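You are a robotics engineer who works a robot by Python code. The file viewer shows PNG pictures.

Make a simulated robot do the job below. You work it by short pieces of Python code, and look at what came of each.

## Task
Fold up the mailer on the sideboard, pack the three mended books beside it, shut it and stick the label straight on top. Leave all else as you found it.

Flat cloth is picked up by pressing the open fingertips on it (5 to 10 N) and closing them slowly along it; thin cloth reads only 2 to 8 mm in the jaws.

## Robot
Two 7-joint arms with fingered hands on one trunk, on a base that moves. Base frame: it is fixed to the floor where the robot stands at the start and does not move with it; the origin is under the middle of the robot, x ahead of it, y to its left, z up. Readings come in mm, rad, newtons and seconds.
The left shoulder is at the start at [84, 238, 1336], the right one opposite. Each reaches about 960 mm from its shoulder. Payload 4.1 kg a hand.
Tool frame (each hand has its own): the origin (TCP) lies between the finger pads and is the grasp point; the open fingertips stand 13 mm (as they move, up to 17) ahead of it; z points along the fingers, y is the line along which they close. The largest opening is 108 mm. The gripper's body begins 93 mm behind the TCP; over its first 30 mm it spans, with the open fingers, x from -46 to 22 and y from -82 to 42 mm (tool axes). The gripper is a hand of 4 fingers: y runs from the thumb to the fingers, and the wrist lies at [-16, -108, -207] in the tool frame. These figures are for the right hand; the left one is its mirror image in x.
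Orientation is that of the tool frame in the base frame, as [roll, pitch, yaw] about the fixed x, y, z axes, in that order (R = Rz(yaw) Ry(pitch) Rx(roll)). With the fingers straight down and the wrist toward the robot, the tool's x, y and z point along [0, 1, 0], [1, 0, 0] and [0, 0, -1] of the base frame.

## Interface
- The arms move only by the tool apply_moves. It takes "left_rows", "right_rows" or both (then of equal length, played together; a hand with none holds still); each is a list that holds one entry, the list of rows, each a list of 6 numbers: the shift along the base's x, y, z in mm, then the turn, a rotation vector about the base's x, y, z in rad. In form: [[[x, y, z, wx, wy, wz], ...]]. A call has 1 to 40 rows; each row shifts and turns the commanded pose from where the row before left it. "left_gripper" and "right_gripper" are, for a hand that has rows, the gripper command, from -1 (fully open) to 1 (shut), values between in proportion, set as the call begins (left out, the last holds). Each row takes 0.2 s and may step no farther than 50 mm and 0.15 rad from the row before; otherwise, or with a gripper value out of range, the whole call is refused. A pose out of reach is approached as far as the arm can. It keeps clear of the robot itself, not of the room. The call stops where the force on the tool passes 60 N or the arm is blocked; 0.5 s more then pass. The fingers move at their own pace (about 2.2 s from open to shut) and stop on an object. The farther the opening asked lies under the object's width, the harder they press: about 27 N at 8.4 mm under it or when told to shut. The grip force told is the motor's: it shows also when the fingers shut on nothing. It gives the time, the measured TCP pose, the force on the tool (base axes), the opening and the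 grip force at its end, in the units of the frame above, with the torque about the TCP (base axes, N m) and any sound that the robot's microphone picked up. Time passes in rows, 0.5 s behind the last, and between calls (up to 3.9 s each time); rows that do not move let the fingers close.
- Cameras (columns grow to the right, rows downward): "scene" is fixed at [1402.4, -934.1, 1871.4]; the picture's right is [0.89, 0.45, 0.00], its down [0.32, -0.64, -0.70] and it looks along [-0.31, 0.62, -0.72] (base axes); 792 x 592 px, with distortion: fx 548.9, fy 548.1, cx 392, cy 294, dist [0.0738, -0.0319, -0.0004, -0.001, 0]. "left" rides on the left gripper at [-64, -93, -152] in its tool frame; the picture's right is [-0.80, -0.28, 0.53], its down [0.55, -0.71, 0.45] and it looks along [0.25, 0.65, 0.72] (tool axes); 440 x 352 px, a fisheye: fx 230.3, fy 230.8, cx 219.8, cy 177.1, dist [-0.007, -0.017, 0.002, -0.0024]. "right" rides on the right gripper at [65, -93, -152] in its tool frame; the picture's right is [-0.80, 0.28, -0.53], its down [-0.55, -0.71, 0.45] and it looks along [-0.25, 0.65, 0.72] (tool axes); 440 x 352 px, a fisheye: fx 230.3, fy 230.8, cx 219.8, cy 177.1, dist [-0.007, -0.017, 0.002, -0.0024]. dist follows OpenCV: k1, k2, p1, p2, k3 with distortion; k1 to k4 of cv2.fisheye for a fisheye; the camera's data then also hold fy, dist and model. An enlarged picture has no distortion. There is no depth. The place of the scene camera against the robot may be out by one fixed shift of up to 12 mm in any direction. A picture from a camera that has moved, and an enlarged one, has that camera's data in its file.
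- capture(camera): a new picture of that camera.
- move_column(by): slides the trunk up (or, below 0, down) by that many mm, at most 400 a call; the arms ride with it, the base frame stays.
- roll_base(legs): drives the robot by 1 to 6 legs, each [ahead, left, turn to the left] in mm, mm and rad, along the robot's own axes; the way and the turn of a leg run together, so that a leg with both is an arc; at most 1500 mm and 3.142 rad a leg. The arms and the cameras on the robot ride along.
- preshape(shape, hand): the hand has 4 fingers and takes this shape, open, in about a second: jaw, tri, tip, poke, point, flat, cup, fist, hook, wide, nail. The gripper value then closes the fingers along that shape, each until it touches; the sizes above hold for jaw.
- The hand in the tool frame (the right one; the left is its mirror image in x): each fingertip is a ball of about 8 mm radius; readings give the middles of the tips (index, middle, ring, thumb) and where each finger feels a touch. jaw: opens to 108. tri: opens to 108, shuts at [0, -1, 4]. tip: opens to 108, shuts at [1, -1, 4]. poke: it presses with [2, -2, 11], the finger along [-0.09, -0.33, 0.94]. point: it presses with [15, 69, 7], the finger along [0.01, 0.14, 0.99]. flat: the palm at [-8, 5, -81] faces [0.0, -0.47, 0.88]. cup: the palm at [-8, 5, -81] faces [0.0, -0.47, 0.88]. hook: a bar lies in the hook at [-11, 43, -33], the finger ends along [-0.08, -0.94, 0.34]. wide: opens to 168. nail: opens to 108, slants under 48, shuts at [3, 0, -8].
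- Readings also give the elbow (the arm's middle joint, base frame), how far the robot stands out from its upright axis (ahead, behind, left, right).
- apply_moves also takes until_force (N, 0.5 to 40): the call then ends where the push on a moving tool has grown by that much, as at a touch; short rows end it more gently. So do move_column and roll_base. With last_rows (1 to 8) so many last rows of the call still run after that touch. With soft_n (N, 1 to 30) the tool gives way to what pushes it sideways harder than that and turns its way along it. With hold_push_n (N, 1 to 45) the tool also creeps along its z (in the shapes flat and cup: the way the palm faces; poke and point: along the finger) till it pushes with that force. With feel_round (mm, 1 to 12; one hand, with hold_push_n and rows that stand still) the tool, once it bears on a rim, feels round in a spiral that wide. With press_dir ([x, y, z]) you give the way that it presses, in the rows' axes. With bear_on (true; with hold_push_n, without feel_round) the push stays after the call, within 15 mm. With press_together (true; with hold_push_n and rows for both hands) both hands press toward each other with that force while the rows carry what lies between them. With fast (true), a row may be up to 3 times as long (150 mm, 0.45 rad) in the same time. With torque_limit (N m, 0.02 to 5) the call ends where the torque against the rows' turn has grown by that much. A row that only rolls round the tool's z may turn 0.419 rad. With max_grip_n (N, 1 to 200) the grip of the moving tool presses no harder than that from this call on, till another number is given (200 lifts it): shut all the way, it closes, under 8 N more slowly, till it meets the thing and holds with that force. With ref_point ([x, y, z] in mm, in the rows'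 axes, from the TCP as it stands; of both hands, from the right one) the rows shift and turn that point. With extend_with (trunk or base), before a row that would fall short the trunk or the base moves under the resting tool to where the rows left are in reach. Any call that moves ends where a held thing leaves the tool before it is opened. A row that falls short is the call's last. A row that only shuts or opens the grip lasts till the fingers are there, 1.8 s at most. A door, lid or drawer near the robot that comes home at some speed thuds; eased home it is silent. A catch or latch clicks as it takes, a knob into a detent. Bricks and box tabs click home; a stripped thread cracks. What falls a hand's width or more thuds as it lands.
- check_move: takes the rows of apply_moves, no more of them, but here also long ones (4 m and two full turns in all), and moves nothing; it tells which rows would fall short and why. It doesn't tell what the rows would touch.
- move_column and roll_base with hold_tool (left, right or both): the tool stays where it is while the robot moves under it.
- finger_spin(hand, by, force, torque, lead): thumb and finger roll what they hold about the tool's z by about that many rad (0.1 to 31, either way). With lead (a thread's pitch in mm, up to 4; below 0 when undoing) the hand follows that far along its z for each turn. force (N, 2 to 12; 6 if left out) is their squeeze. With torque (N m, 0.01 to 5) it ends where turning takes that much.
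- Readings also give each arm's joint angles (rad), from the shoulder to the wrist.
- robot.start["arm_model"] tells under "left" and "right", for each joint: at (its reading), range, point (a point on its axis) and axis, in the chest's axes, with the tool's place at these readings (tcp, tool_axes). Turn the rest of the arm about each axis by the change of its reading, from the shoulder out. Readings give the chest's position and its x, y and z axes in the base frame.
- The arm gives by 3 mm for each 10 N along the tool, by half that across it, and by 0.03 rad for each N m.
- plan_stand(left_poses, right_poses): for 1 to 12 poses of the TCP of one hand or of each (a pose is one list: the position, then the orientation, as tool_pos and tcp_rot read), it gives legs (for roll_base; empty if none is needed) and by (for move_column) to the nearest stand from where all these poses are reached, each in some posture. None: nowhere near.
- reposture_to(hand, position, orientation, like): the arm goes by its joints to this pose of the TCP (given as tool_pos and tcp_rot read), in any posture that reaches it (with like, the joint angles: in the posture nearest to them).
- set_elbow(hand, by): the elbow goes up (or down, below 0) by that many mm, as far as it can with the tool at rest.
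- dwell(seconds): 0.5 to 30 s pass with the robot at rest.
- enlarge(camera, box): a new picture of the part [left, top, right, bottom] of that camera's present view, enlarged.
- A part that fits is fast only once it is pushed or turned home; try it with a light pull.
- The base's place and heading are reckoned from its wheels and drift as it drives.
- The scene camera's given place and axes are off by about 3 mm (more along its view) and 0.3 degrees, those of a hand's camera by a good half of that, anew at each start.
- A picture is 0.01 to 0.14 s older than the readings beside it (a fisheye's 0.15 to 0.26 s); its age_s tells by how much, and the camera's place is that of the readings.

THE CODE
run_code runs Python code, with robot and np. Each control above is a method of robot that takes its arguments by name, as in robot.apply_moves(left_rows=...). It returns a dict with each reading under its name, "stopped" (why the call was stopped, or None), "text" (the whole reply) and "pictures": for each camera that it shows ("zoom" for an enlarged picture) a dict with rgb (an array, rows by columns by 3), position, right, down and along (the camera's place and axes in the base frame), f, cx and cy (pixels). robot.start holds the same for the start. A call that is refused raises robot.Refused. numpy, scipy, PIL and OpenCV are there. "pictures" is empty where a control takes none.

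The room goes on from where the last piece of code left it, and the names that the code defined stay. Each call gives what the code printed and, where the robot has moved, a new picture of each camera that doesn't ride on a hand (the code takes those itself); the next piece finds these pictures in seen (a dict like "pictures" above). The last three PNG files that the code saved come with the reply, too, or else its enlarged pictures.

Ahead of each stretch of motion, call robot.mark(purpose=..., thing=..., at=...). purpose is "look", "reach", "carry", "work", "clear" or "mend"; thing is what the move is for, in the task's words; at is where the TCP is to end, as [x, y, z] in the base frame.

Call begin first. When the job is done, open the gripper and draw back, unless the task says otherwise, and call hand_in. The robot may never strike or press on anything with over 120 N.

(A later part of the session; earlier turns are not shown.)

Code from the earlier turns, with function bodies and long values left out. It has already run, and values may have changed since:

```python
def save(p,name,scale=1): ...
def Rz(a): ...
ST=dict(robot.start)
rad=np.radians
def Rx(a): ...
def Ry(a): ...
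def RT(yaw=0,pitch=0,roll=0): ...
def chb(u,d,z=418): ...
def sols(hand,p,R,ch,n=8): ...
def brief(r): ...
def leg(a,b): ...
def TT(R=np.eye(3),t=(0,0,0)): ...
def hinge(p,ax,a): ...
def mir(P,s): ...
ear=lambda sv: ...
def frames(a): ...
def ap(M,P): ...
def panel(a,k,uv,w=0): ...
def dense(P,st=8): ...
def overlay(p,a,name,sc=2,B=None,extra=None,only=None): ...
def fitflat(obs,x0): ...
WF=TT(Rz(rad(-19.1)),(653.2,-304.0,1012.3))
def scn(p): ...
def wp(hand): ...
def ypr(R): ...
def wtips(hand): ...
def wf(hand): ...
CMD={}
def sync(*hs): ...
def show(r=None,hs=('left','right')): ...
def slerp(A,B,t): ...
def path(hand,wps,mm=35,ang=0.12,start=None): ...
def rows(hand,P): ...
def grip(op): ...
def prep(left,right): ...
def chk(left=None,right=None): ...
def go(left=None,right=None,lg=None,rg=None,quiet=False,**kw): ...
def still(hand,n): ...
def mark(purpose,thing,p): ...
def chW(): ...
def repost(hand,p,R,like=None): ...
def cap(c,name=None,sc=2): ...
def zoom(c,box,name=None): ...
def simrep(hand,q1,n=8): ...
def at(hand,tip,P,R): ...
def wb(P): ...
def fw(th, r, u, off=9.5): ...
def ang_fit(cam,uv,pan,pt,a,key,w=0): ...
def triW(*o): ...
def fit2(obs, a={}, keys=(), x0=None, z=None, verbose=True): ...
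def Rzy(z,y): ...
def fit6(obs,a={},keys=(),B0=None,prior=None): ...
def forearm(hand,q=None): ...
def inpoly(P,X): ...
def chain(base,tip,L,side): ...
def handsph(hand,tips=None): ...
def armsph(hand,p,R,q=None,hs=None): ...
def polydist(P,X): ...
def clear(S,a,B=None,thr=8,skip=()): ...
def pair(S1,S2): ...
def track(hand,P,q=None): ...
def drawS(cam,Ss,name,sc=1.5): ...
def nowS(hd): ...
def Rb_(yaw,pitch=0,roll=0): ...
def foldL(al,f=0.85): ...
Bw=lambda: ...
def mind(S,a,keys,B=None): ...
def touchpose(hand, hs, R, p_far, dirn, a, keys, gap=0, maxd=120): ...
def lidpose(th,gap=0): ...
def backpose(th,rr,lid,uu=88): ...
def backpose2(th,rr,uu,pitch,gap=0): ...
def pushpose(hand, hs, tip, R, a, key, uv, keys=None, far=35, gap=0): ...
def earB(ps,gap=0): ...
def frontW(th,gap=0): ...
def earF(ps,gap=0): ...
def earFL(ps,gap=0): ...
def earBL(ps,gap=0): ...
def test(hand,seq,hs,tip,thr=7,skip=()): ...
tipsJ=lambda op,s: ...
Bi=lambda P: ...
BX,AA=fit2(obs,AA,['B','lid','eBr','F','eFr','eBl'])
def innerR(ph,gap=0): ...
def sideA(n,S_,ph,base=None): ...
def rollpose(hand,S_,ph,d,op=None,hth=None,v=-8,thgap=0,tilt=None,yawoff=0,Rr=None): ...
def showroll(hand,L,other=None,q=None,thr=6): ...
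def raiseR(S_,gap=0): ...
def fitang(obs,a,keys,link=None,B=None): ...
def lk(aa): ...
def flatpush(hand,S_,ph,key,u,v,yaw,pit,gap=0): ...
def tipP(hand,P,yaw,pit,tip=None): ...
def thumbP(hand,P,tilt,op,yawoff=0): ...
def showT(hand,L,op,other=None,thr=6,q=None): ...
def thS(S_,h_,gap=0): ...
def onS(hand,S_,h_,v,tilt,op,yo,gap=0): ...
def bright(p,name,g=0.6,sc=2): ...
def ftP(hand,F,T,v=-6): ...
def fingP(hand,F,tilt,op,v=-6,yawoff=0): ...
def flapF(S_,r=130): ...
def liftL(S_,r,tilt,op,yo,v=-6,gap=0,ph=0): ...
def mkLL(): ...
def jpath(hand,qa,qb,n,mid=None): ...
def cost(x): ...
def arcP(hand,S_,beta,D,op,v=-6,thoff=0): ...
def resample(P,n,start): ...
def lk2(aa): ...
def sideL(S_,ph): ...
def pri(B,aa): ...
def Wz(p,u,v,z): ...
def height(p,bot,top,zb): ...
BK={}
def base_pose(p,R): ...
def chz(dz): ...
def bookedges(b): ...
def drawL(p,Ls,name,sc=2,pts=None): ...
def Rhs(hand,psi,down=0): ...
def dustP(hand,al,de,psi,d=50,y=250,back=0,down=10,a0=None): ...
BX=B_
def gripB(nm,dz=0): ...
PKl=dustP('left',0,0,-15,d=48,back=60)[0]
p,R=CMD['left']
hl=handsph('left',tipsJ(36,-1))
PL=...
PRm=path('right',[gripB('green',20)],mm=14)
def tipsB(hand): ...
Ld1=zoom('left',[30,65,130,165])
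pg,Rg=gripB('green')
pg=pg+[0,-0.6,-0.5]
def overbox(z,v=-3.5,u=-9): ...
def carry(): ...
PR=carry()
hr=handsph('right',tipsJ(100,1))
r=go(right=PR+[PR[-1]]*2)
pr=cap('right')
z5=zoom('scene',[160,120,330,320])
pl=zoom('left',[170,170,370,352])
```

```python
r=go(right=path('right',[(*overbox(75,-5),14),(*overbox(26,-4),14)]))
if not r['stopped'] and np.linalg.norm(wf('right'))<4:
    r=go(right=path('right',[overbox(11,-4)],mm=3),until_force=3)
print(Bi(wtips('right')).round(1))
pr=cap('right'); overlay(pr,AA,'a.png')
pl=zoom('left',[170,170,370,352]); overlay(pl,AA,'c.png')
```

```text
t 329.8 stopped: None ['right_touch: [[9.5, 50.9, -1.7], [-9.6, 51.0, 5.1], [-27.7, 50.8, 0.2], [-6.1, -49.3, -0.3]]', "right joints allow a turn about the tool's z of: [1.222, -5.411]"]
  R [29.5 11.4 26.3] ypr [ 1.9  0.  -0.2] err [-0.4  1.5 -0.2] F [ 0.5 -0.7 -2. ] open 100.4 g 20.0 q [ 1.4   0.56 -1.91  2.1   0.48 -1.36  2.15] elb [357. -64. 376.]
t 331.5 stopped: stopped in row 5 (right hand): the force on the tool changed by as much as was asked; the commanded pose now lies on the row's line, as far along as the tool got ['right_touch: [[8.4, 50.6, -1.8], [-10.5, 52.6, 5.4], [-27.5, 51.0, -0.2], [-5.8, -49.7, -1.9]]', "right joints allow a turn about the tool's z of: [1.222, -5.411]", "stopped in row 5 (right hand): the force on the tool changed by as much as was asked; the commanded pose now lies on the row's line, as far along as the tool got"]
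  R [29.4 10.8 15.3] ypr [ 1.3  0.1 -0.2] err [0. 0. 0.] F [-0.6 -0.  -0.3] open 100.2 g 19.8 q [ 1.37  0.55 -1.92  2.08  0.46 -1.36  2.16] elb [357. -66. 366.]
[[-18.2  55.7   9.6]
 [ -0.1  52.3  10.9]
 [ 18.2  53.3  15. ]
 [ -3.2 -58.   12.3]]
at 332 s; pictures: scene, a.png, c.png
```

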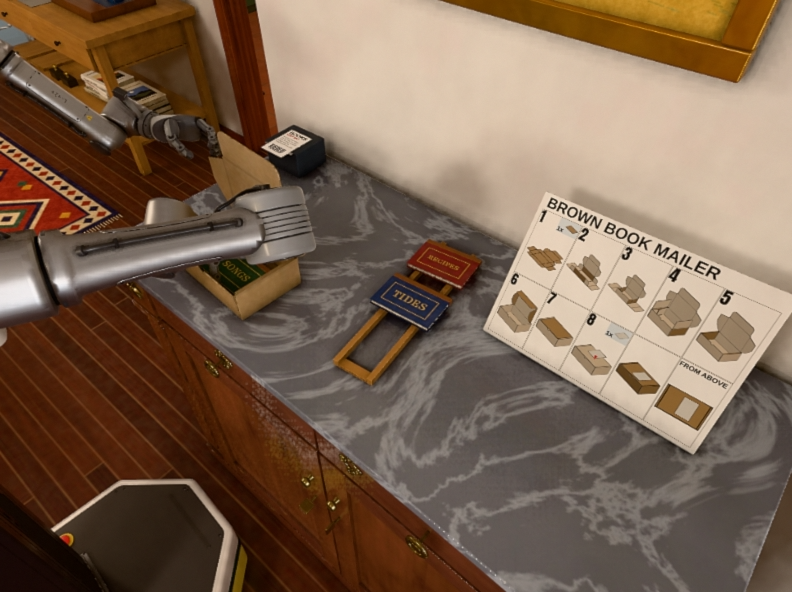

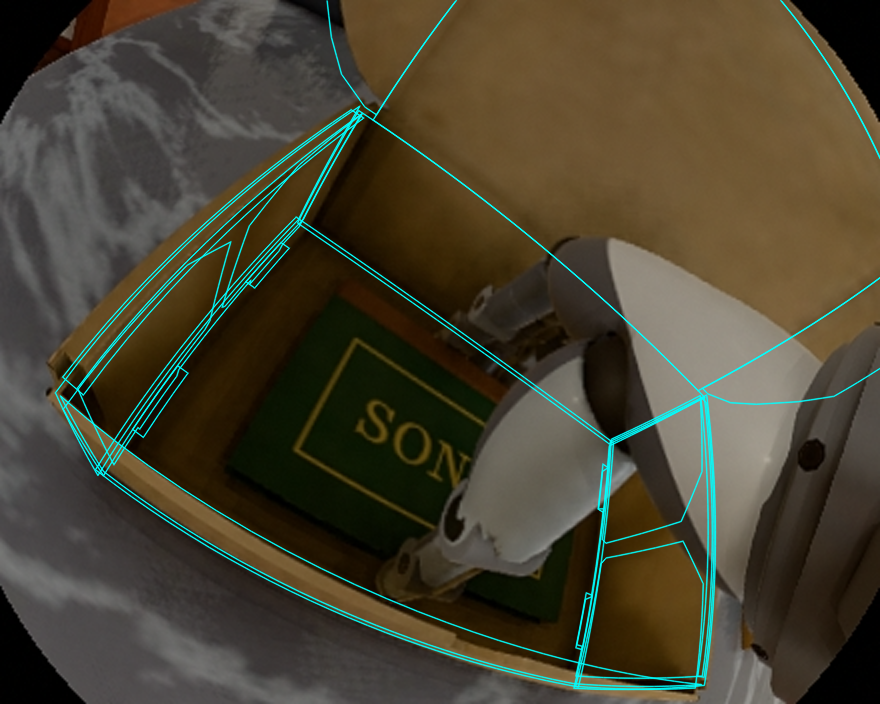

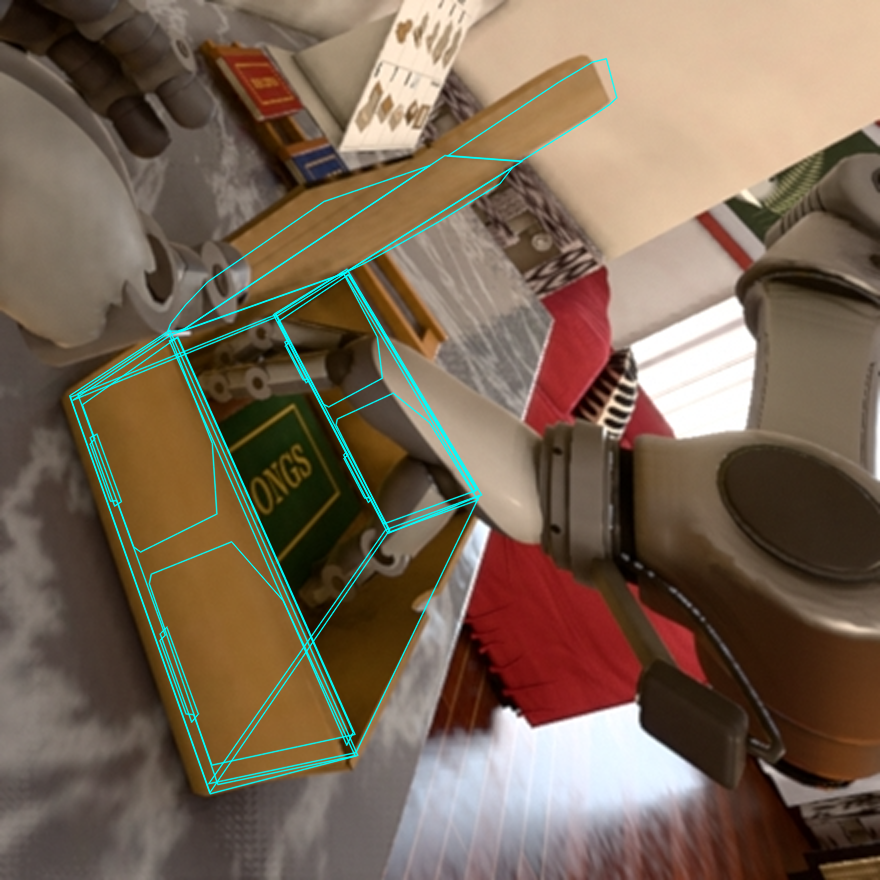

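```python
def tobook(nm):
    p,R=CMD['right']; Pg=gripB(nm,20)
    return [(p+[0,0,1],R)]*2+path('right',[(p+[0,0,25],R,12),(np.array([p[0],p[1]-2,95]),R,25),(wb([30,-20,122]),R),(wb([235,-10,125]),slerp(R,Pg[1],.4)),(Pg[0]*[1,1,0]+[-20,-45,110],slerp(R,Pg[1],.9)),(Pg[0]+[0,0,25],Pg[1],30),(*Pg,13)],mm=42,start=(p+[0,0,1],R))
PR=tobook('blue'); hr=handsph('right',tipsJ(108,1))
print([clear(armsph('right',*P,q,hr),AA,thr=6,skip=()) for P,q in zip(PR,track('right',PR))])
c=chk(right=PR)
mark('clear','green book SONGS',overbox(110)[0])
r=go(right=PR[:8],rg=-1)
pr=cap('right'); overlay(pr,AA,'a.png')
```

```text
['f1-B:-1 tip3-F:2 th-F:2 tip0-base:3 tip1-base:4 tip3-base:4 f2-B:4 tip0-table:5 tip1-table:6', 'f1-B:-1 tip3-F:2 th-F:2 tip0-base:3 tip1-base:4 tip3-base:4 f2-B:4 tip0-table:5 tip1-table:6', 'f1-B:-1 f1-lid:2 tip3-F:2 th-F:3 f2-B:4', 'f1-B:-1 f1-lid:0 tip3-F:2 th-F:3 f2-B:4', 'f1-lid:-0 f1-B:-0 tip3-F:2 th-F:3 f2-lid:5', 'f1-lid:1 tip3-F:2', 'f1-lid:1', '', '', '', '', '', '', '', '', '', '', '', '', '', '', '', '', 'tip0-books:0 tip1-books:0 tip3-books:1 tip2-books:4']
check 24 rows: every row is in reach
right fingertips at the last pose, as now bent (base frame): [[1075.0, -168.0, 1050.0], [1093.0, -173.0, 1051.0], [1111.0, -176.0, 1055.0], [1073.0, -283.0, 1052.0]]
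t 334.4 stopped: None ["right joints allow a turn about the tool's z of: [1.047, -4.887]"]
  R [ 50.9   3.  108. ] ypr [ 1.3  0.1 -0.1] err [ 1.5  1.1 -0.8] F [-0.1  0.4  0.1] open 103.9 g 0.1 q [ 1.51  0.69 -1.82  2.29  0.62 -1.43  2.12] elb [387. -69. 435.]
at 334 s; pictures: scene, a.png
```

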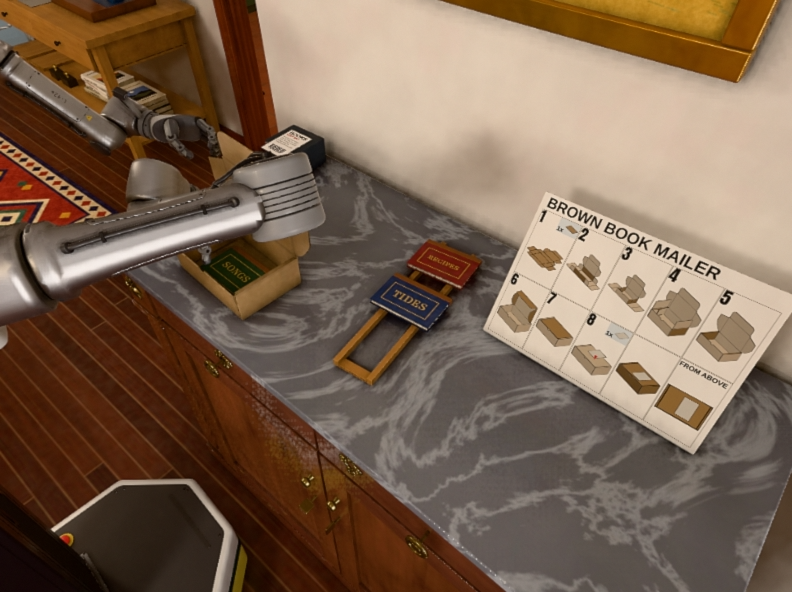

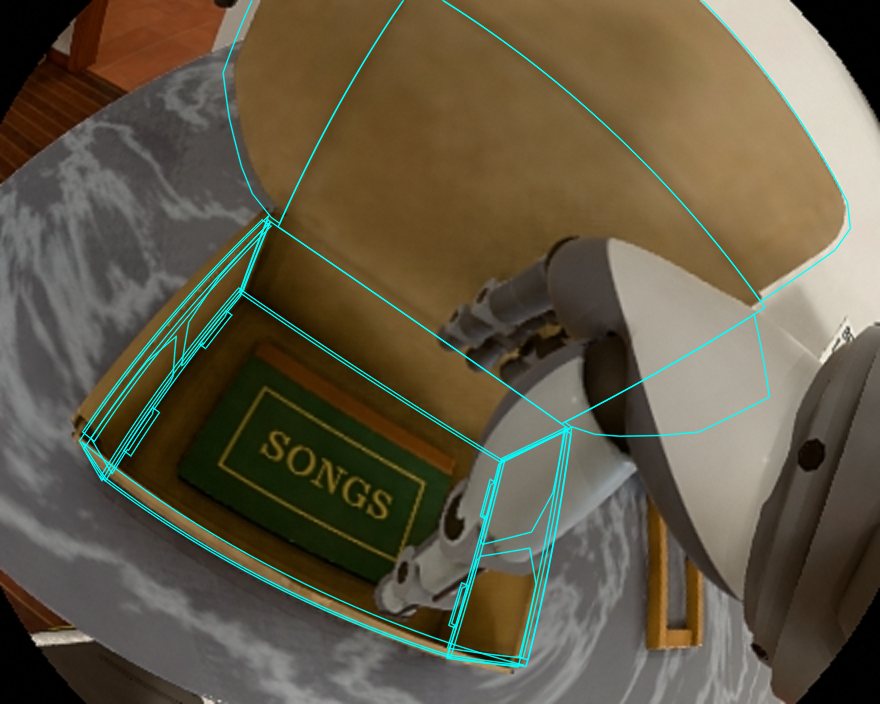

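```python
mark('reach','blue book TIDES',gripB('blue')[0])
r=go(right=PR[8:])
pr=zoom('right',[60,90,300,340]); drawL(pr,bookedges(BK['blue'])+bookedges(BK['red']),'a.png',pts=tipsB('right'))
def gaps(nm):
    b=BK[nm]; X=(wtips('right')-[*b['c'][:2],0])@Rz(rad(b['yaw'])); print(X.round(1),'gaps',(np.abs(X[:,1])-b['W']/2-8).round(1))
gaps('blue')
```

```text
t 338.6 stopped: None ["right joints allow a turn about the tool's z of: [2.443, -1.396]"]
  R [374.3 211.3  43.2] ypr [10.   0.   0.2] err [ 1.   0.5 -1.3] F [ 0.6 -0.8 -0.1] open 103.9 g 0.1 q [ 1.36  1.1  -1.97  1.58  0.71 -0.38  1.34] elb [ 537. -155.  441.]
[[-17.6  61.3  39.1]
 [  1.   60.9  38.6]
 [ 20.4  61.7  43.2]
 [ -0.  -60.7  40.8]] gaps [2.9 2.5 3.3 2.3]
at 339 s; pictures: scene, a.png
```

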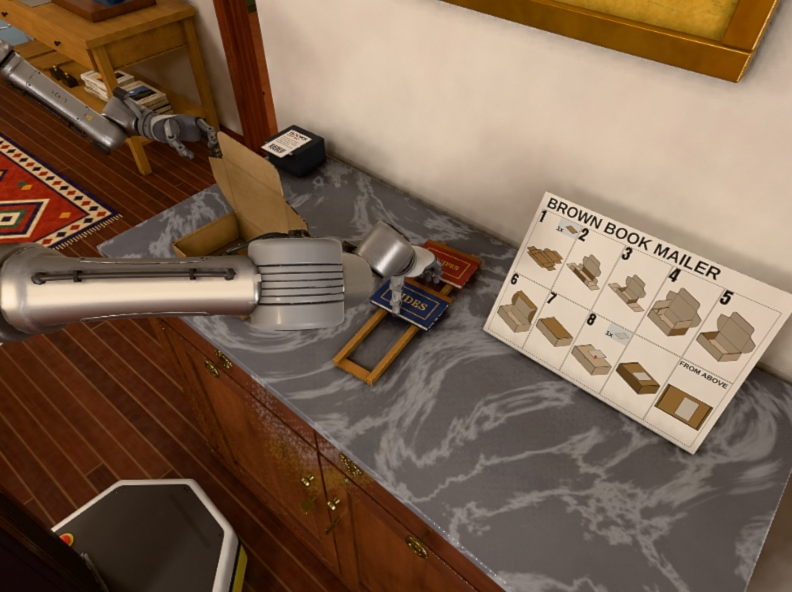

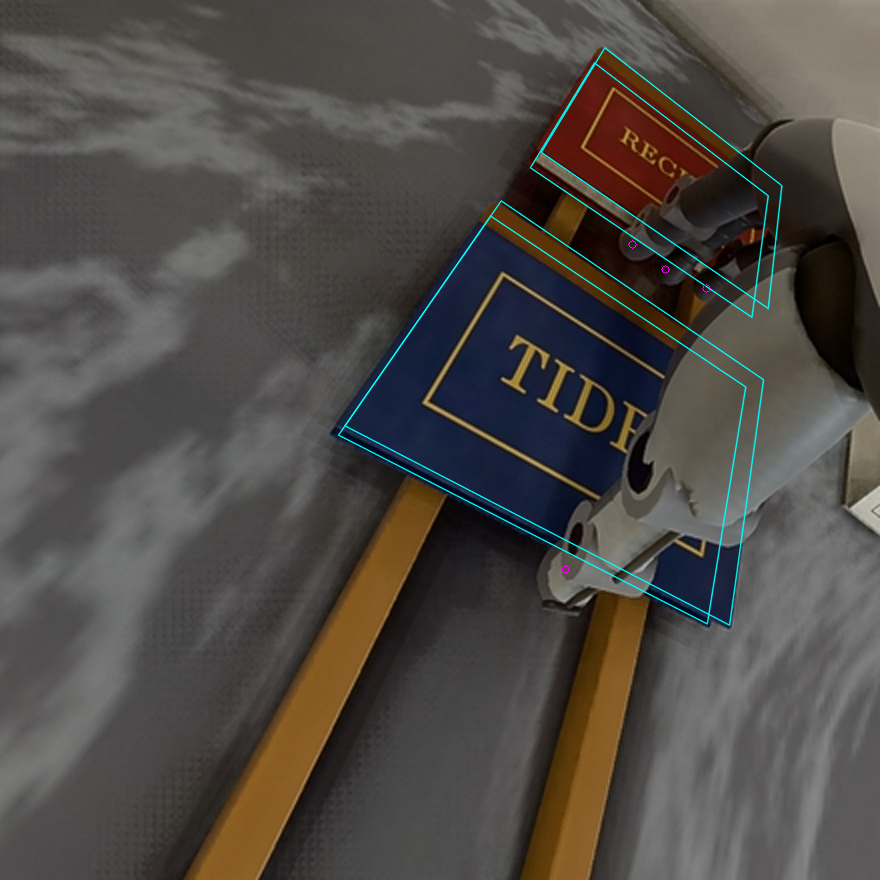

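```python
BK['blue']['c']+=[-1.5,-0.6,0]; BK['red']['c']+=[-3,-0.5,0]
pg,Rg=gripB('blue',1)
r=go(right=path('right',[(pg,Rg)],mm=7),until_force=5)
ok=not r['stopped']
if ok:
    r=go(right=still('right',3),rg=grip(80),max_grip_n=20); gaps('blue')
    ok=95<ST['right_opening']<104 and ST['right_grasp_force']>15
if ok:
    p,R=CMD['right']; Pe=overbox(100,-8)
    PR=path('right',[(p+[0,0,25],R,12),(p+[-8,-20,70],R,30),(wb([275,40,120]),slerp(R,Pe[1],.3)),(wb([200,-15,122]),slerp(R,Pe[1],.6)),(wb([90,-20,122]),slerp(R,Pe[1],.9)),(wb([10,-14,115]),Pe[1],30),(*Pe,20)],mm=40)
    mark('carry','blue book TIDES',overbox(24)[0])
    r=go(right=PR)
pr=cap('right'); overlay(pr,AA,'a.png')
pl=zoom('left',[170,170,370,352]); overlay(pl,AA,'c.png')
```

```text
t 339.8 stopped: None ["right joints allow a turn about the tool's z of: [2.443, -1.396]"]
  R [373.  209.8  24.7] ypr [10.   0.   0.2] err [ 1.2 -0.4 -0.8] F [ 0.3 -0.5  0. ] open 103.9 g 0.0 q [ 1.31  1.08 -1.94  1.55  0.68 -0.38  1.35] elb [ 533. -157.  423.]
t 341.1 stopped: None ['left_mean force: [0.12, -0.2, 0.12]', 'right_mean force: [-0.27, 0.02, 0.15]', 'right_touch: [[8.7, 51.1, -0.3], [-10.4, 50.8, 4.1], [-27.5, 49.7, -0.6], [-5.4, -49.0, -0.6]]', "right joints allow a turn about the tool's z of: [2.443, -1.396]"]
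  R [373.  210.1  24.7] ypr [10.   0.   0.2] err [ 1.2 -0.1 -0.8] F [ 0.3 -0.1  0.3] open 95.3 g 20.2 q [ 1.31  1.08 -1.94  1.55  0.68 -0.38  1.35] elb [ 534. -154.  425.]
[[-16.8  55.   20.9]
 [  2.5  55.2  20.8]
 [ 19.2  56.   25. ]
 [ -0.1 -55.5  21.7]] gaps [-3.4 -3.3 -2.5 -2.9]
t 346.4 stopped: None ['right_touch: [[9.2, 50.7, 0.0], [-9.3, 50.2, 3.8], [-26.7, 51.2, 0.1], [-6.3, -49.2, -1.3]]', "right joints allow a turn about the tool's z of: [1.047, -4.712]"]
  R [30.8  6.8 99.8] ypr [ 2.1 -0.1  0. ] err [ 0.7  0.9 -0.7] F [ 0.5 -0.  -1.4] open 94.7 g 19.6 q [ 1.47  0.62 -1.81  2.22  0.6  -1.42  2.11] elb [370. -65. 423.]
at 346 s; pictures: scene, a.png, c.png
```

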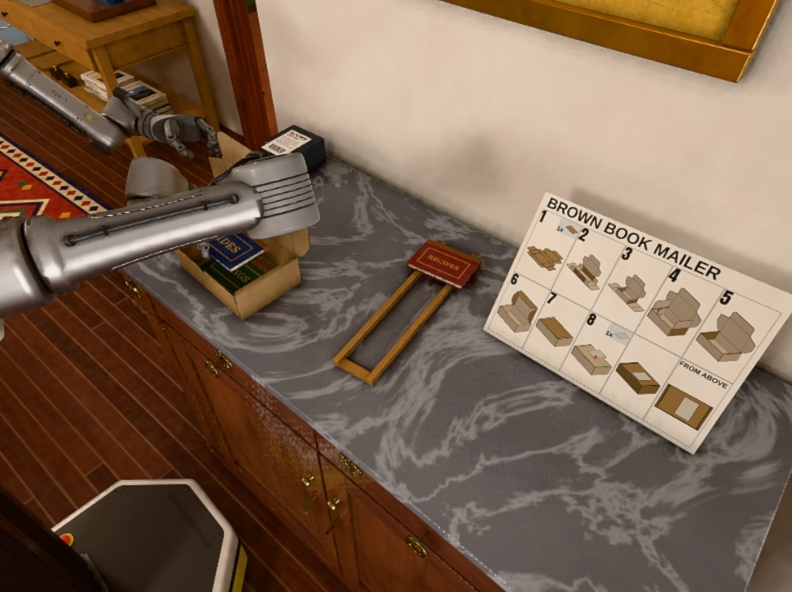

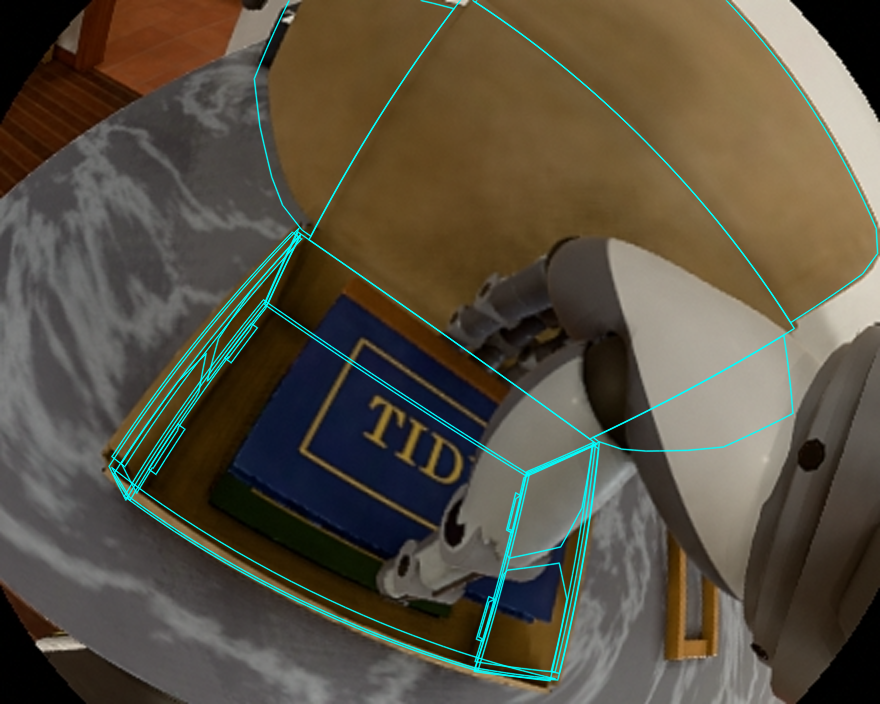

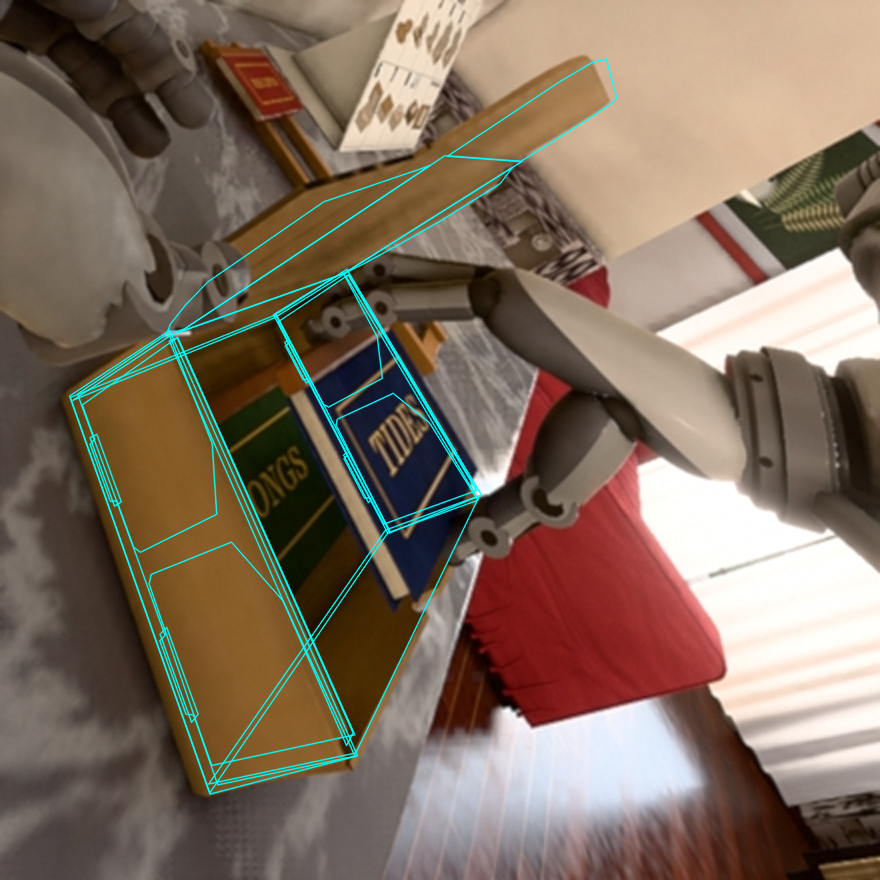

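```python
r=go(right=path('right',[(*overbox(75,-5),14),(*overbox(33,-4),14)]))
if not r['stopped'] and np.linalg.norm(wf('right'))<4:
    r=go(right=path('right',[overbox(19,-4)],mm=3),until_force=3)
print(Bi(wtips('right')).round(1))
if r['stopped']:
    PR=tobook('red')
    c=chk(right=PR)
    mark('clear','blue book TIDES',overbox(110)[0])
    r=go(right=PR[:8],rg=-1)
pr=cap('right'); overlay(pr,AA,'a.png')
```

```text
t 348.2 stopped: None ['right_touch: [[8.8, 50.0, -1.2], [-10.1, 51.2, 4.1], [-27.1, 50.3, 1.2], [-5.8, -49.2, -0.8]]', "right joints allow a turn about the tool's z of: [1.222, -5.236]"]
  R [30.5 10.7 31.6] ypr [ 2.1 -0.1  0. ] err [ 0.6  0.8 -1.9] F [-1.1  1.2 -2. ] open 96.4 g 20.0 q [ 1.37  0.57 -1.88  2.12  0.48 -1.38  2.12] elb [366. -69. 376.]
t 349.8 stopped: stopped in row 5 (right hand): the force on the tool changed by as much as was asked; the commanded pose now lies on the row's line, as far along as the tool got ['right_touch: [[9.2, 50.7, -1.4], [-9.7, 50.7, 3.9], [-26.8, 51.0, 0.3], [-5.5, -49.4, -1.2]]', "right joints allow a turn about the tool's z of: [1.222, -5.236]", "stopped in row 5 (right hand): the force on the tool changed by as much as was asked; the commanded pose now lies on the row's line, as far along as the tool got"]
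  R [31.4 11.9 22.5] ypr [ 2.1 -0.1  0. ] err [0. 0. 0.] F [-0.2  0.6 -0.3] open 94.2 g 19.9 q [ 1.36  0.57 -1.88  2.1   0.47 -1.37  2.12] elb [367. -68. 365.]
[[-16.6  53.2  16.5]
 [  2.8  53.8  18. ]
 [ 19.2  54.4  20.7]
 [ -0.4 -56.6  20.1]]
check 26 rows: every row is in reach
right fingertips at the last pose, as now bent (base frame): [[1089.0, -33.0, 1053.0], [1108.0, -35.0, 1054.0], [1125.0, -37.0, 1057.0], [1089.0, -145.0, 1056.0]]
t 352.9 stopped: None ["right joints allow a turn about the tool's z of: [1.047, -5.061]"]
  R [ 68.8  -7.4 123. ] ypr [ 2.1 -0.1  0. ] err [-0.5 -2.5  0.5] F [-0.8  0.6  0.7] open 105.5 g 0.0 q [ 1.49  0.75 -1.79  2.36  0.61 -1.44  2.09] elb [412. -77. 439.]
at 353 s; pictures: scene, a.png
```

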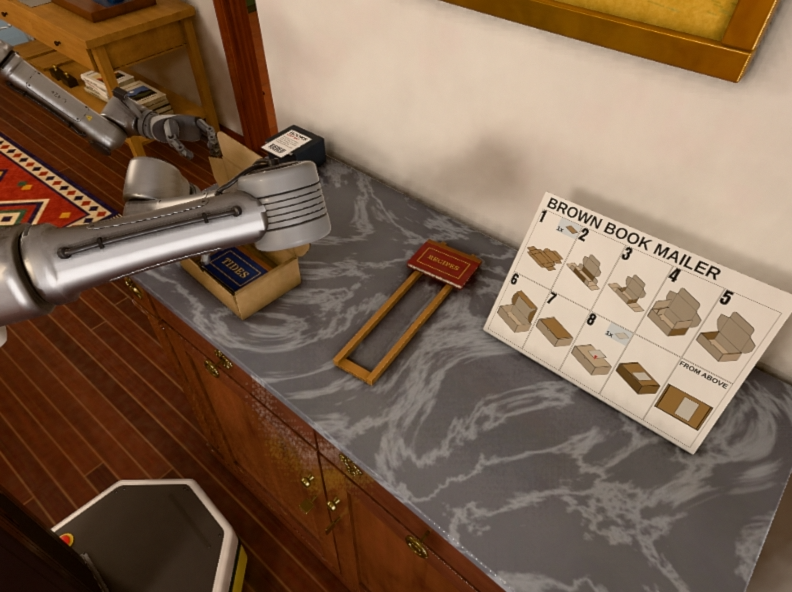

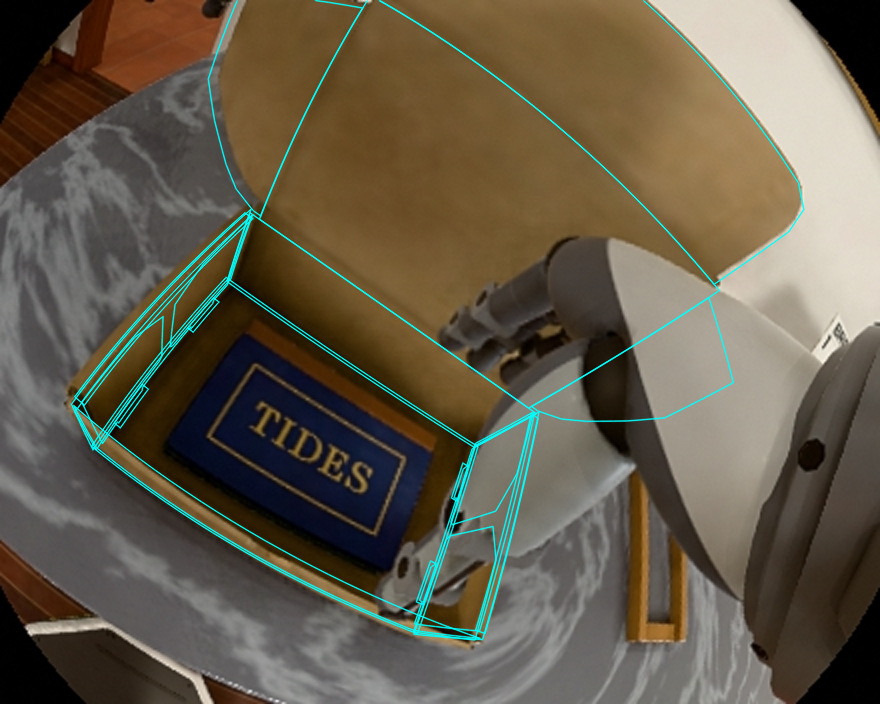

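```python
print(len(PR)); 
print(BK)
print(BX, AA)
print(wp('right'), wp('left'))
```

```text
26
{'green': {'c': array([405.33,  74.73,  26.6 ]), 'yaw': np.float64(10.535721752640418), 'L': np.float64(148.5722081931921), 'W': np.float64(100.69493981775125), 'zt': 27, 'zb': 15}, 'blue': {'c': array([380.59, 211.99,  24.9 ]), 'yaw': np.float64(9.725071578271491), 'L': np.float64(144.4114502076407), 'W': np.float64(100.88047077378883), 'zt': 27, 'zb': 15}, 'red': {'c': array([353.1 , 350.15,  25.8 ]), 'yaw': np.float64(11.719851181439854), 'L': np.float64(138.8929451983979), 'W': np.float64(101.49129577420815), 'zt': 27, 'zb': 15}}
[[   0.95    0.3     0.    694.47]
 [  -0.3     0.95    0.   -303.3 ]
 [   0.      0.      1.   1012.8 ]
 [   0.      0.      0.      1.  ]] {'B': np.float64(89.53110586474607), 'F': np.float64(88.34607238779117), 'lid': np.float64(-0.0755310851356587), 'eBr': 90, 'eFr': 90, 'eFl': 90, 'eBl': 90, 'Sr': 90, 'Rr': 90, 'Ir': 90, 'Sl': 90, 'Rl': 90, 'Il': 90}
(array([ 68.81,  -7.39, 123.  ]), array([[-1.  , -0.04,  0.  ],
       [-0.04,  1.  , -0.  ],
       [ 0.  , -0.  , -1.  ]])) (array([-182.78,  102.75,  181.7 ]), array([[-0.17,  0.23,  0.96],
       [ 0.03,  0.97, -0.23],
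       [-0.99, -0.01, -0.17]]))
at 353 s; pictures: none, as the robot has not moved
```

```python
mark('reach','red book RECIPES',gripB('red')[0]); go(right=PR[8:])
pr=zoom('right',[60,90,300,340])
drawL(pr,bookedges(BK['red']),'a.png',pts=tipsB('right'))
gaps('red')
```

```text
t 357.8 stopped: None ["right joints allow a turn about the tool's z of: [0.0, 0.0]"]
  R [342.1 346.   45. ] ypr [11.8 -0.1  0.2] err [-2.2 -2.   0.5] F [-0.6 -1.5  0.5] open 105.5 g 0.0 q [ 1.39  0.7  -1.85  0.9   1.71 -0.43  0.36] elb [408. -76. 395.]
[[-19.2  58.2  40.7]
 [ -0.6  59.2  40.8]
 [ 15.5  60.1  44.4]
 [ -4.4 -63.   43.5]] gaps [-0.5  0.4  1.4  4.3]
at 358 s; pictures: scene, a.png
```

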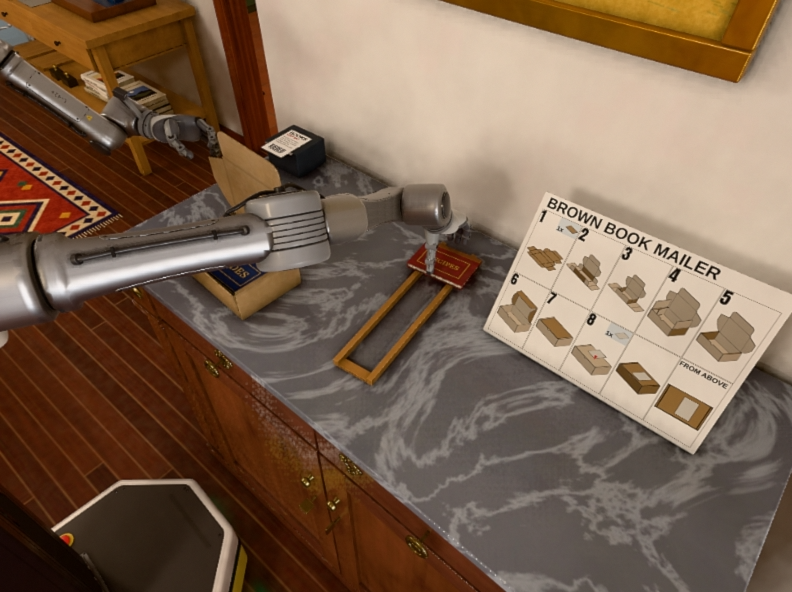

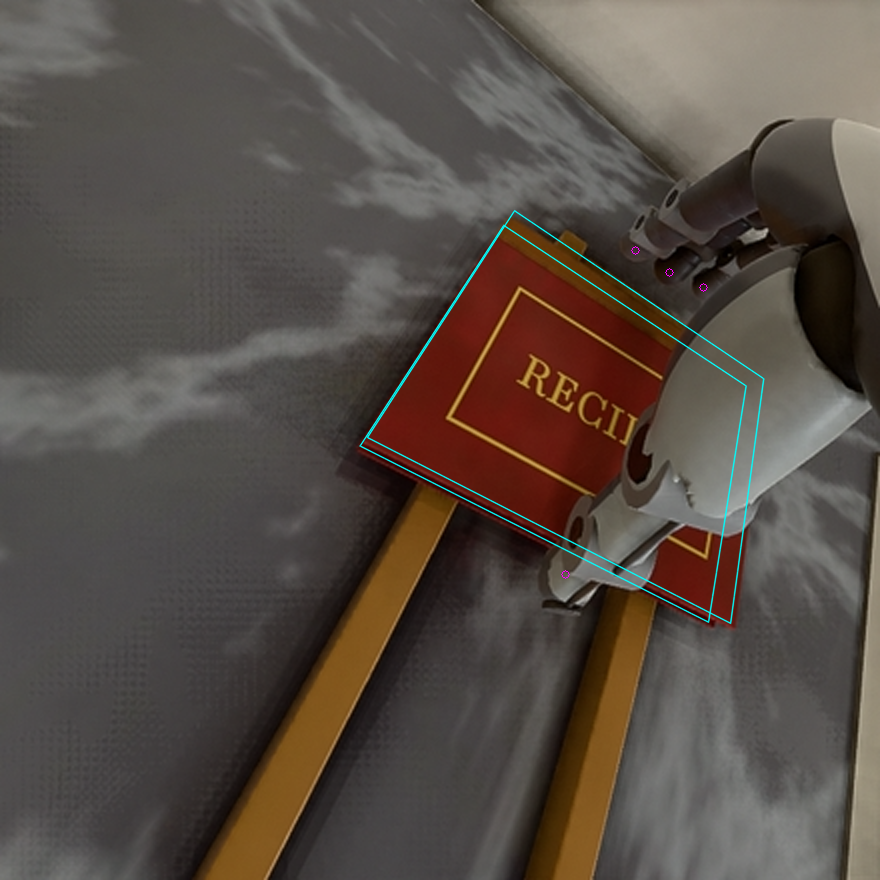

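```python
from PIL import Image
im=Image.fromarray(pr['rgb'])
print(im.size)
a=im.crop((320,190,620,490)).resize((900,900),Image.LANCZOS); a.save('a.png')
b=im.crop((560,480,800,680)).resize((960,800),Image.LANCZOS); b.save('b.png')
```

```text
(440, 440)
at 358 s; pictures: a.png, b.png
```

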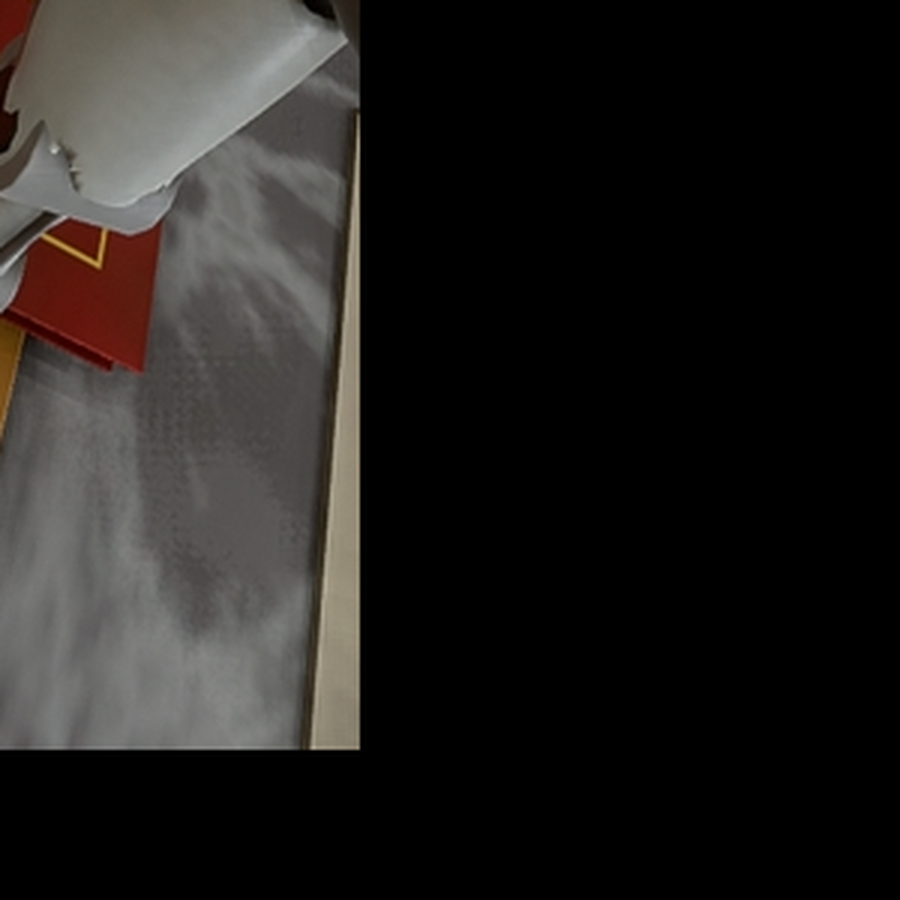

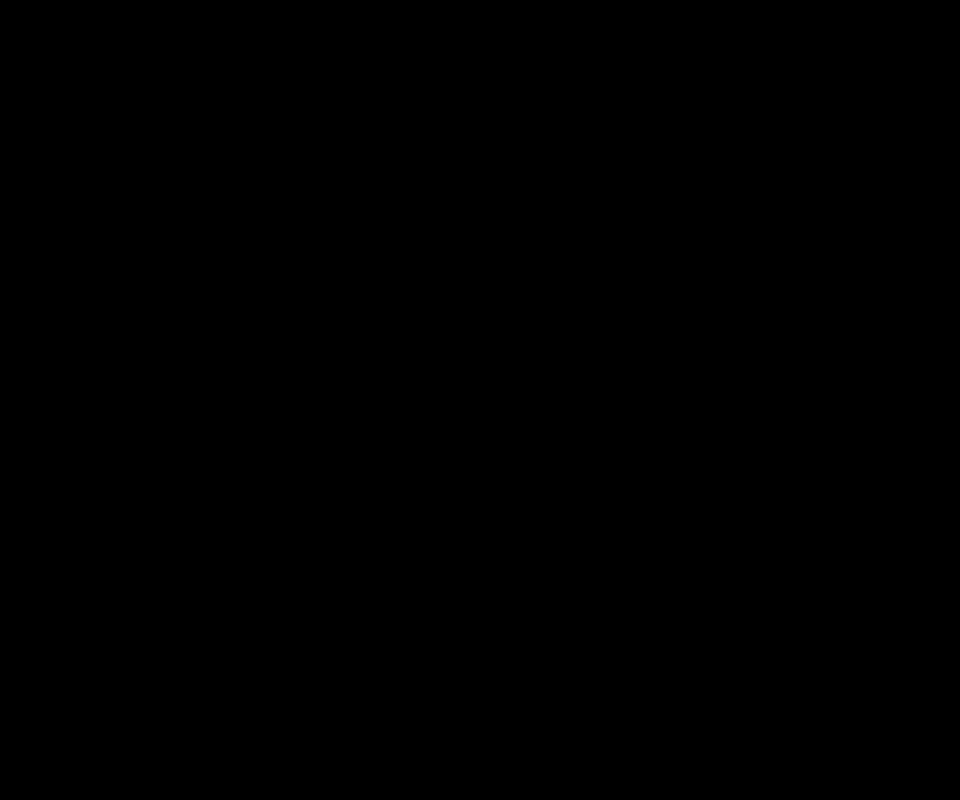

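```python
a=im.crop((160,95,310,245)).resize((900,900),Image.LANCZOS); a.save('a.png')
# near-right top corner from earlier crop
print(Wz(pr,320+143/3-0.5,190+372/3-0.5,27), Wz(pr,320+110/3-.5,190+371/3-.5,15))
```

```text
[433.8  314.42  27.  ] [433.98 314.29  15.  ]
at 358 s; pictures: a.png
```

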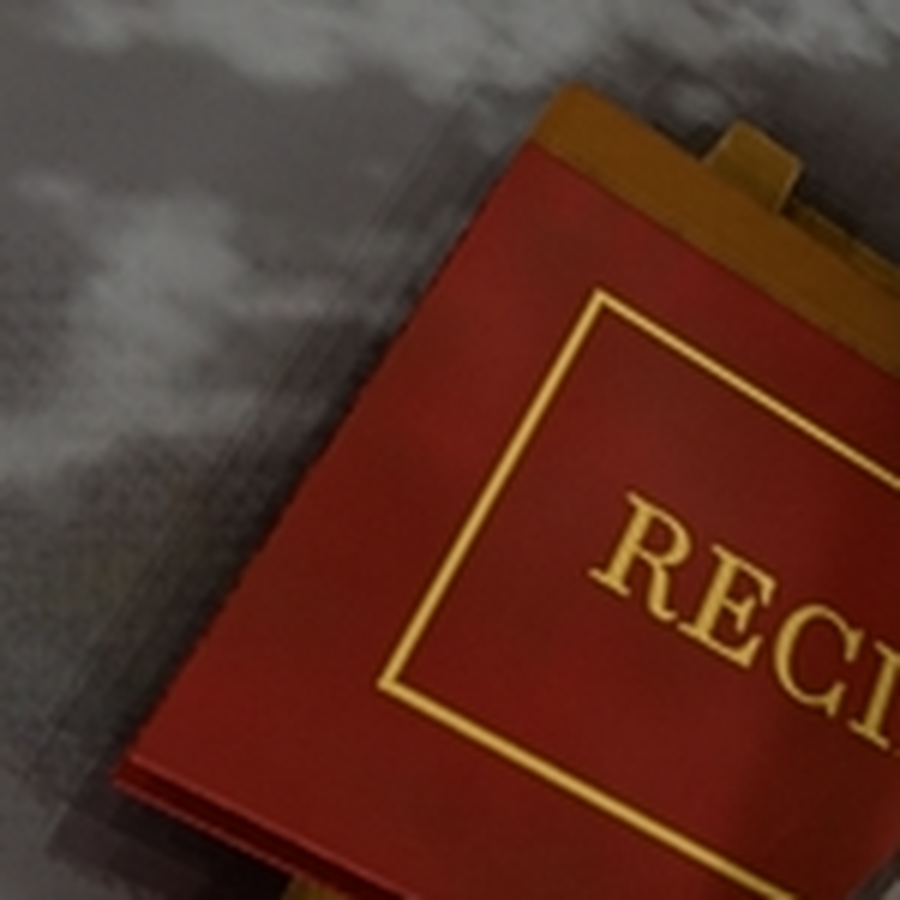

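```python
A=Wz(pr,160+125/6-.5,95+752/6-.5,27); Bc=Wz(pr,160+568/6-.5,95+80/6-.5,26); C=Wz(pr,320+143/3-0.5,190+372/3-0.5,27)
print(A,Bc,C, np.linalg.norm(Bc-A), np.linalg.norm(C-A), np.degrees(np.arctan2(*(C-A)[[1,0]])), np.degrees(np.arctan2(*(Bc-A)[[1,0]]))-90)
print((Bc+C)/2, BK['red'])
print(Wz(pr,160+112/6-.5,95+778/6-.5,15))
# rack's cross bar
print(Wz(pr,160+790/6,95+212/6,15),Wz(pr,160+890/6,95+285/6,15),Wz(pr,160+742/6,95+122/6,15),Wz(pr,160+800/6,95+160/6,15))
```

```text
[294.82 284.78  27.  ] [275.02 382.39  26.  ] [433.8  314.42  27.  ] 99.60802740625643 142.10584264572347 12.03859447023805 11.464256754674182
[354.41 348.4   26.5 ] {'c': array([353.1 , 350.15,  25.8 ]), 'yaw': np.float64(11.719851181439854), 'L': np.float64(138.8929451983979), 'W': np.float64(101.49129577420815), 'zt': 27, 'zb': 15}
[295.46 285.19  15.  ]
[310.94 401.64  15.  ] [329.94 404.6   15.  ] [296.4  408.38  15.  ] [306.9  410.84  15.  ]
at 358 s; pictures: none, as the robot has not moved
```

```python
BK['red'].update(c=np.array([354.4,348.4,26.5]),yaw=11.9,L=142,W=100)
gaps('red')
p,R=gripB('red',1.5); p=p+[1.5,2.0,0]
r=go(right=path('right',[(p+[0,0,16],R,7),(p,R,7)]),until_force=5)
gaps('red'); print(r['text'][-700:])
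```

```text
[[-20.   60.3  40.7]
 [ -1.3  61.2  40.8]
 [ 14.7  62.1  44.4]
 [ -5.5 -61.   43.5]] gaps [2.3 3.2 4.1 3. ]
t 359.0 stopped: None ["right joints allow a turn about the tool's z of: [0.0, 0.0]"]
  R [345.4 346.   28.1] ypr [11.6 -0.2  0.3] err [-1.7 -2.3  2.1] F [ 0.5 -0.3 -0.6] open 105.5 g 0.1 q [ 1.34  0.67 -1.8   0.83  1.74 -0.44  0.29] elb [401. -76. 376.]
[[-16.5  59.6  23.7]
 [  2.2  60.4  23.7]
 [ 18.2  61.2  27.3]
 [ -2.5 -61.8  26.7]] gaps [1.6 2.4 3.2 3.8]
ht_tcp_rot: [-3.138, -0.006, 3.011]
right_contact_force: [0.4, -0.5, -0.6]
right_wrist_torque: [0.0, -0.05, -0.01]
right_opening: 105.5
right_grasp_force: 0.1
right_shape: jaw
right_fingertips: [[7.5, 60.1, 4.2], [-11.2, 61.0, 4.1], [-27.2, 61.9, 0.4], [-7.1, -61.2, 1.6]]
right_joint angles: [1.344, 0.667, -1.805, 0.829, 1.735, -0.44, 0.293]
right_elbow: [1006.9, -507.4, 1387.8]
right joints allow a turn about the tool's z of: [0.0, 0.0]
trunk travel left (down, up): [-932.0, 8.0]
robot x, y, heading: [514.6, -811.8, 1.237]
stands out: [956.0, 289.0, 623.0, 443.0]
chest position: [514.8, -804.6, 1424.1]
chest axes: [[0.3279, 0.9447, -0.0051], [-0.9447, 0.3279, -0.0005], [0.0012, 0.005, 1.0]]
at 359 s; pictures: scene
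```

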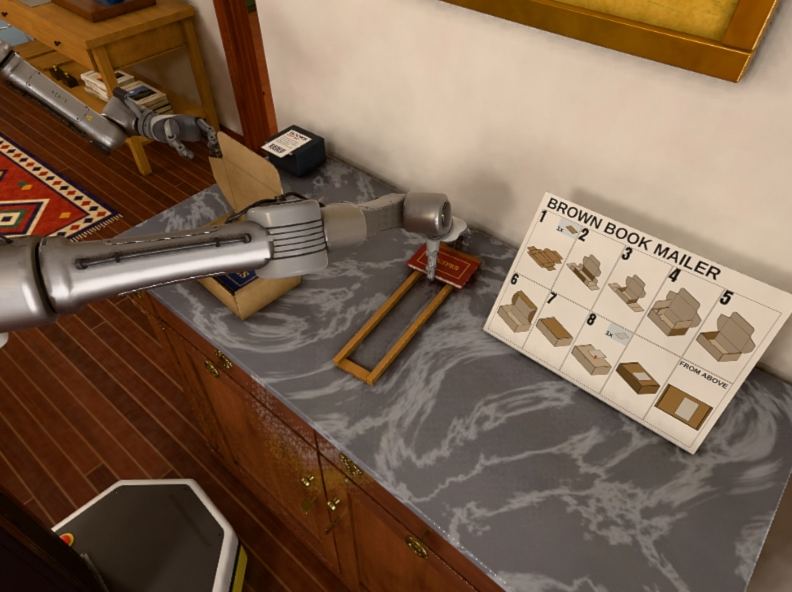

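```python
p,R=CMD['right']
r=go(right=[(p+[0,0,-1.5],R),(p+[0,0,-3],R)],until_force=4)
gaps('red')
if not r['stopped']:
    r=go(right=still('right',3),rg=grip(80),max_grip_n=20)
    gaps('red'); print([l for l in r['text'].split('\n') if 'touch' in l or 'feel' in l])
```

```text
t 359.7 stopped: None ["right joints allow a turn about the tool's z of: [0.0, 0.0]"]
  R [345.8 345.5  23.3] ypr [11.6 -0.2  0.3] err [-1.4 -2.8  0.3] F [ 0.  -0.3  0.7] open 105.5 g 0.1 q [ 1.34  0.66 -1.8   0.82  1.74 -0.44  0.29] elb [398. -75. 374.]
[[-16.3  59.   18.9]
 [  2.4  59.8  18.9]
 [ 18.5  60.7  22.5]
 [ -2.2 -62.3  21.9]] gaps [1.  1.8 2.7 4.3]
t 361.0 stopped: None ['left_mean force: [-0.14, 0.23, 0.07]', 'right_mean force: [-0.08, -0.05, 0.08]', 'right_touch: [[8.5, 51.2, -1.9], [-10.7, 50.9, 4.0], [-27.1, 50.4, 0.5], [-5.8, -49.6, -1.7]]', "right joints allow a turn about the tool's z of: [0.0, 0.0]"]
  R [345.6 345.6  23.3] ypr [11.6 -0.2  0.3] err [-1.5 -2.6  0.3] F [ 0.1 -0.2  0. ] open 99.2 g 19.9 q [ 1.34  0.66 -1.8   0.82  1.74 -0.44  0.29] elb [398. -75. 374.]
[[-17.7  55.5  18. ]
 [  0.9  55.9  19.2]
 [ 18.2  56.4  22.7]
 [ -2.8 -56.   20.5]] gaps [-2.5 -2.1 -1.6 -2. ]
['right_touch: [[8.5, 51.2, -1.9], [-10.7, 50.9, 4.0], [-27.1, 50.4, 0.5], [-5.8, -49.6, -1.7]]']
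at 361 s; pictures: scene
```

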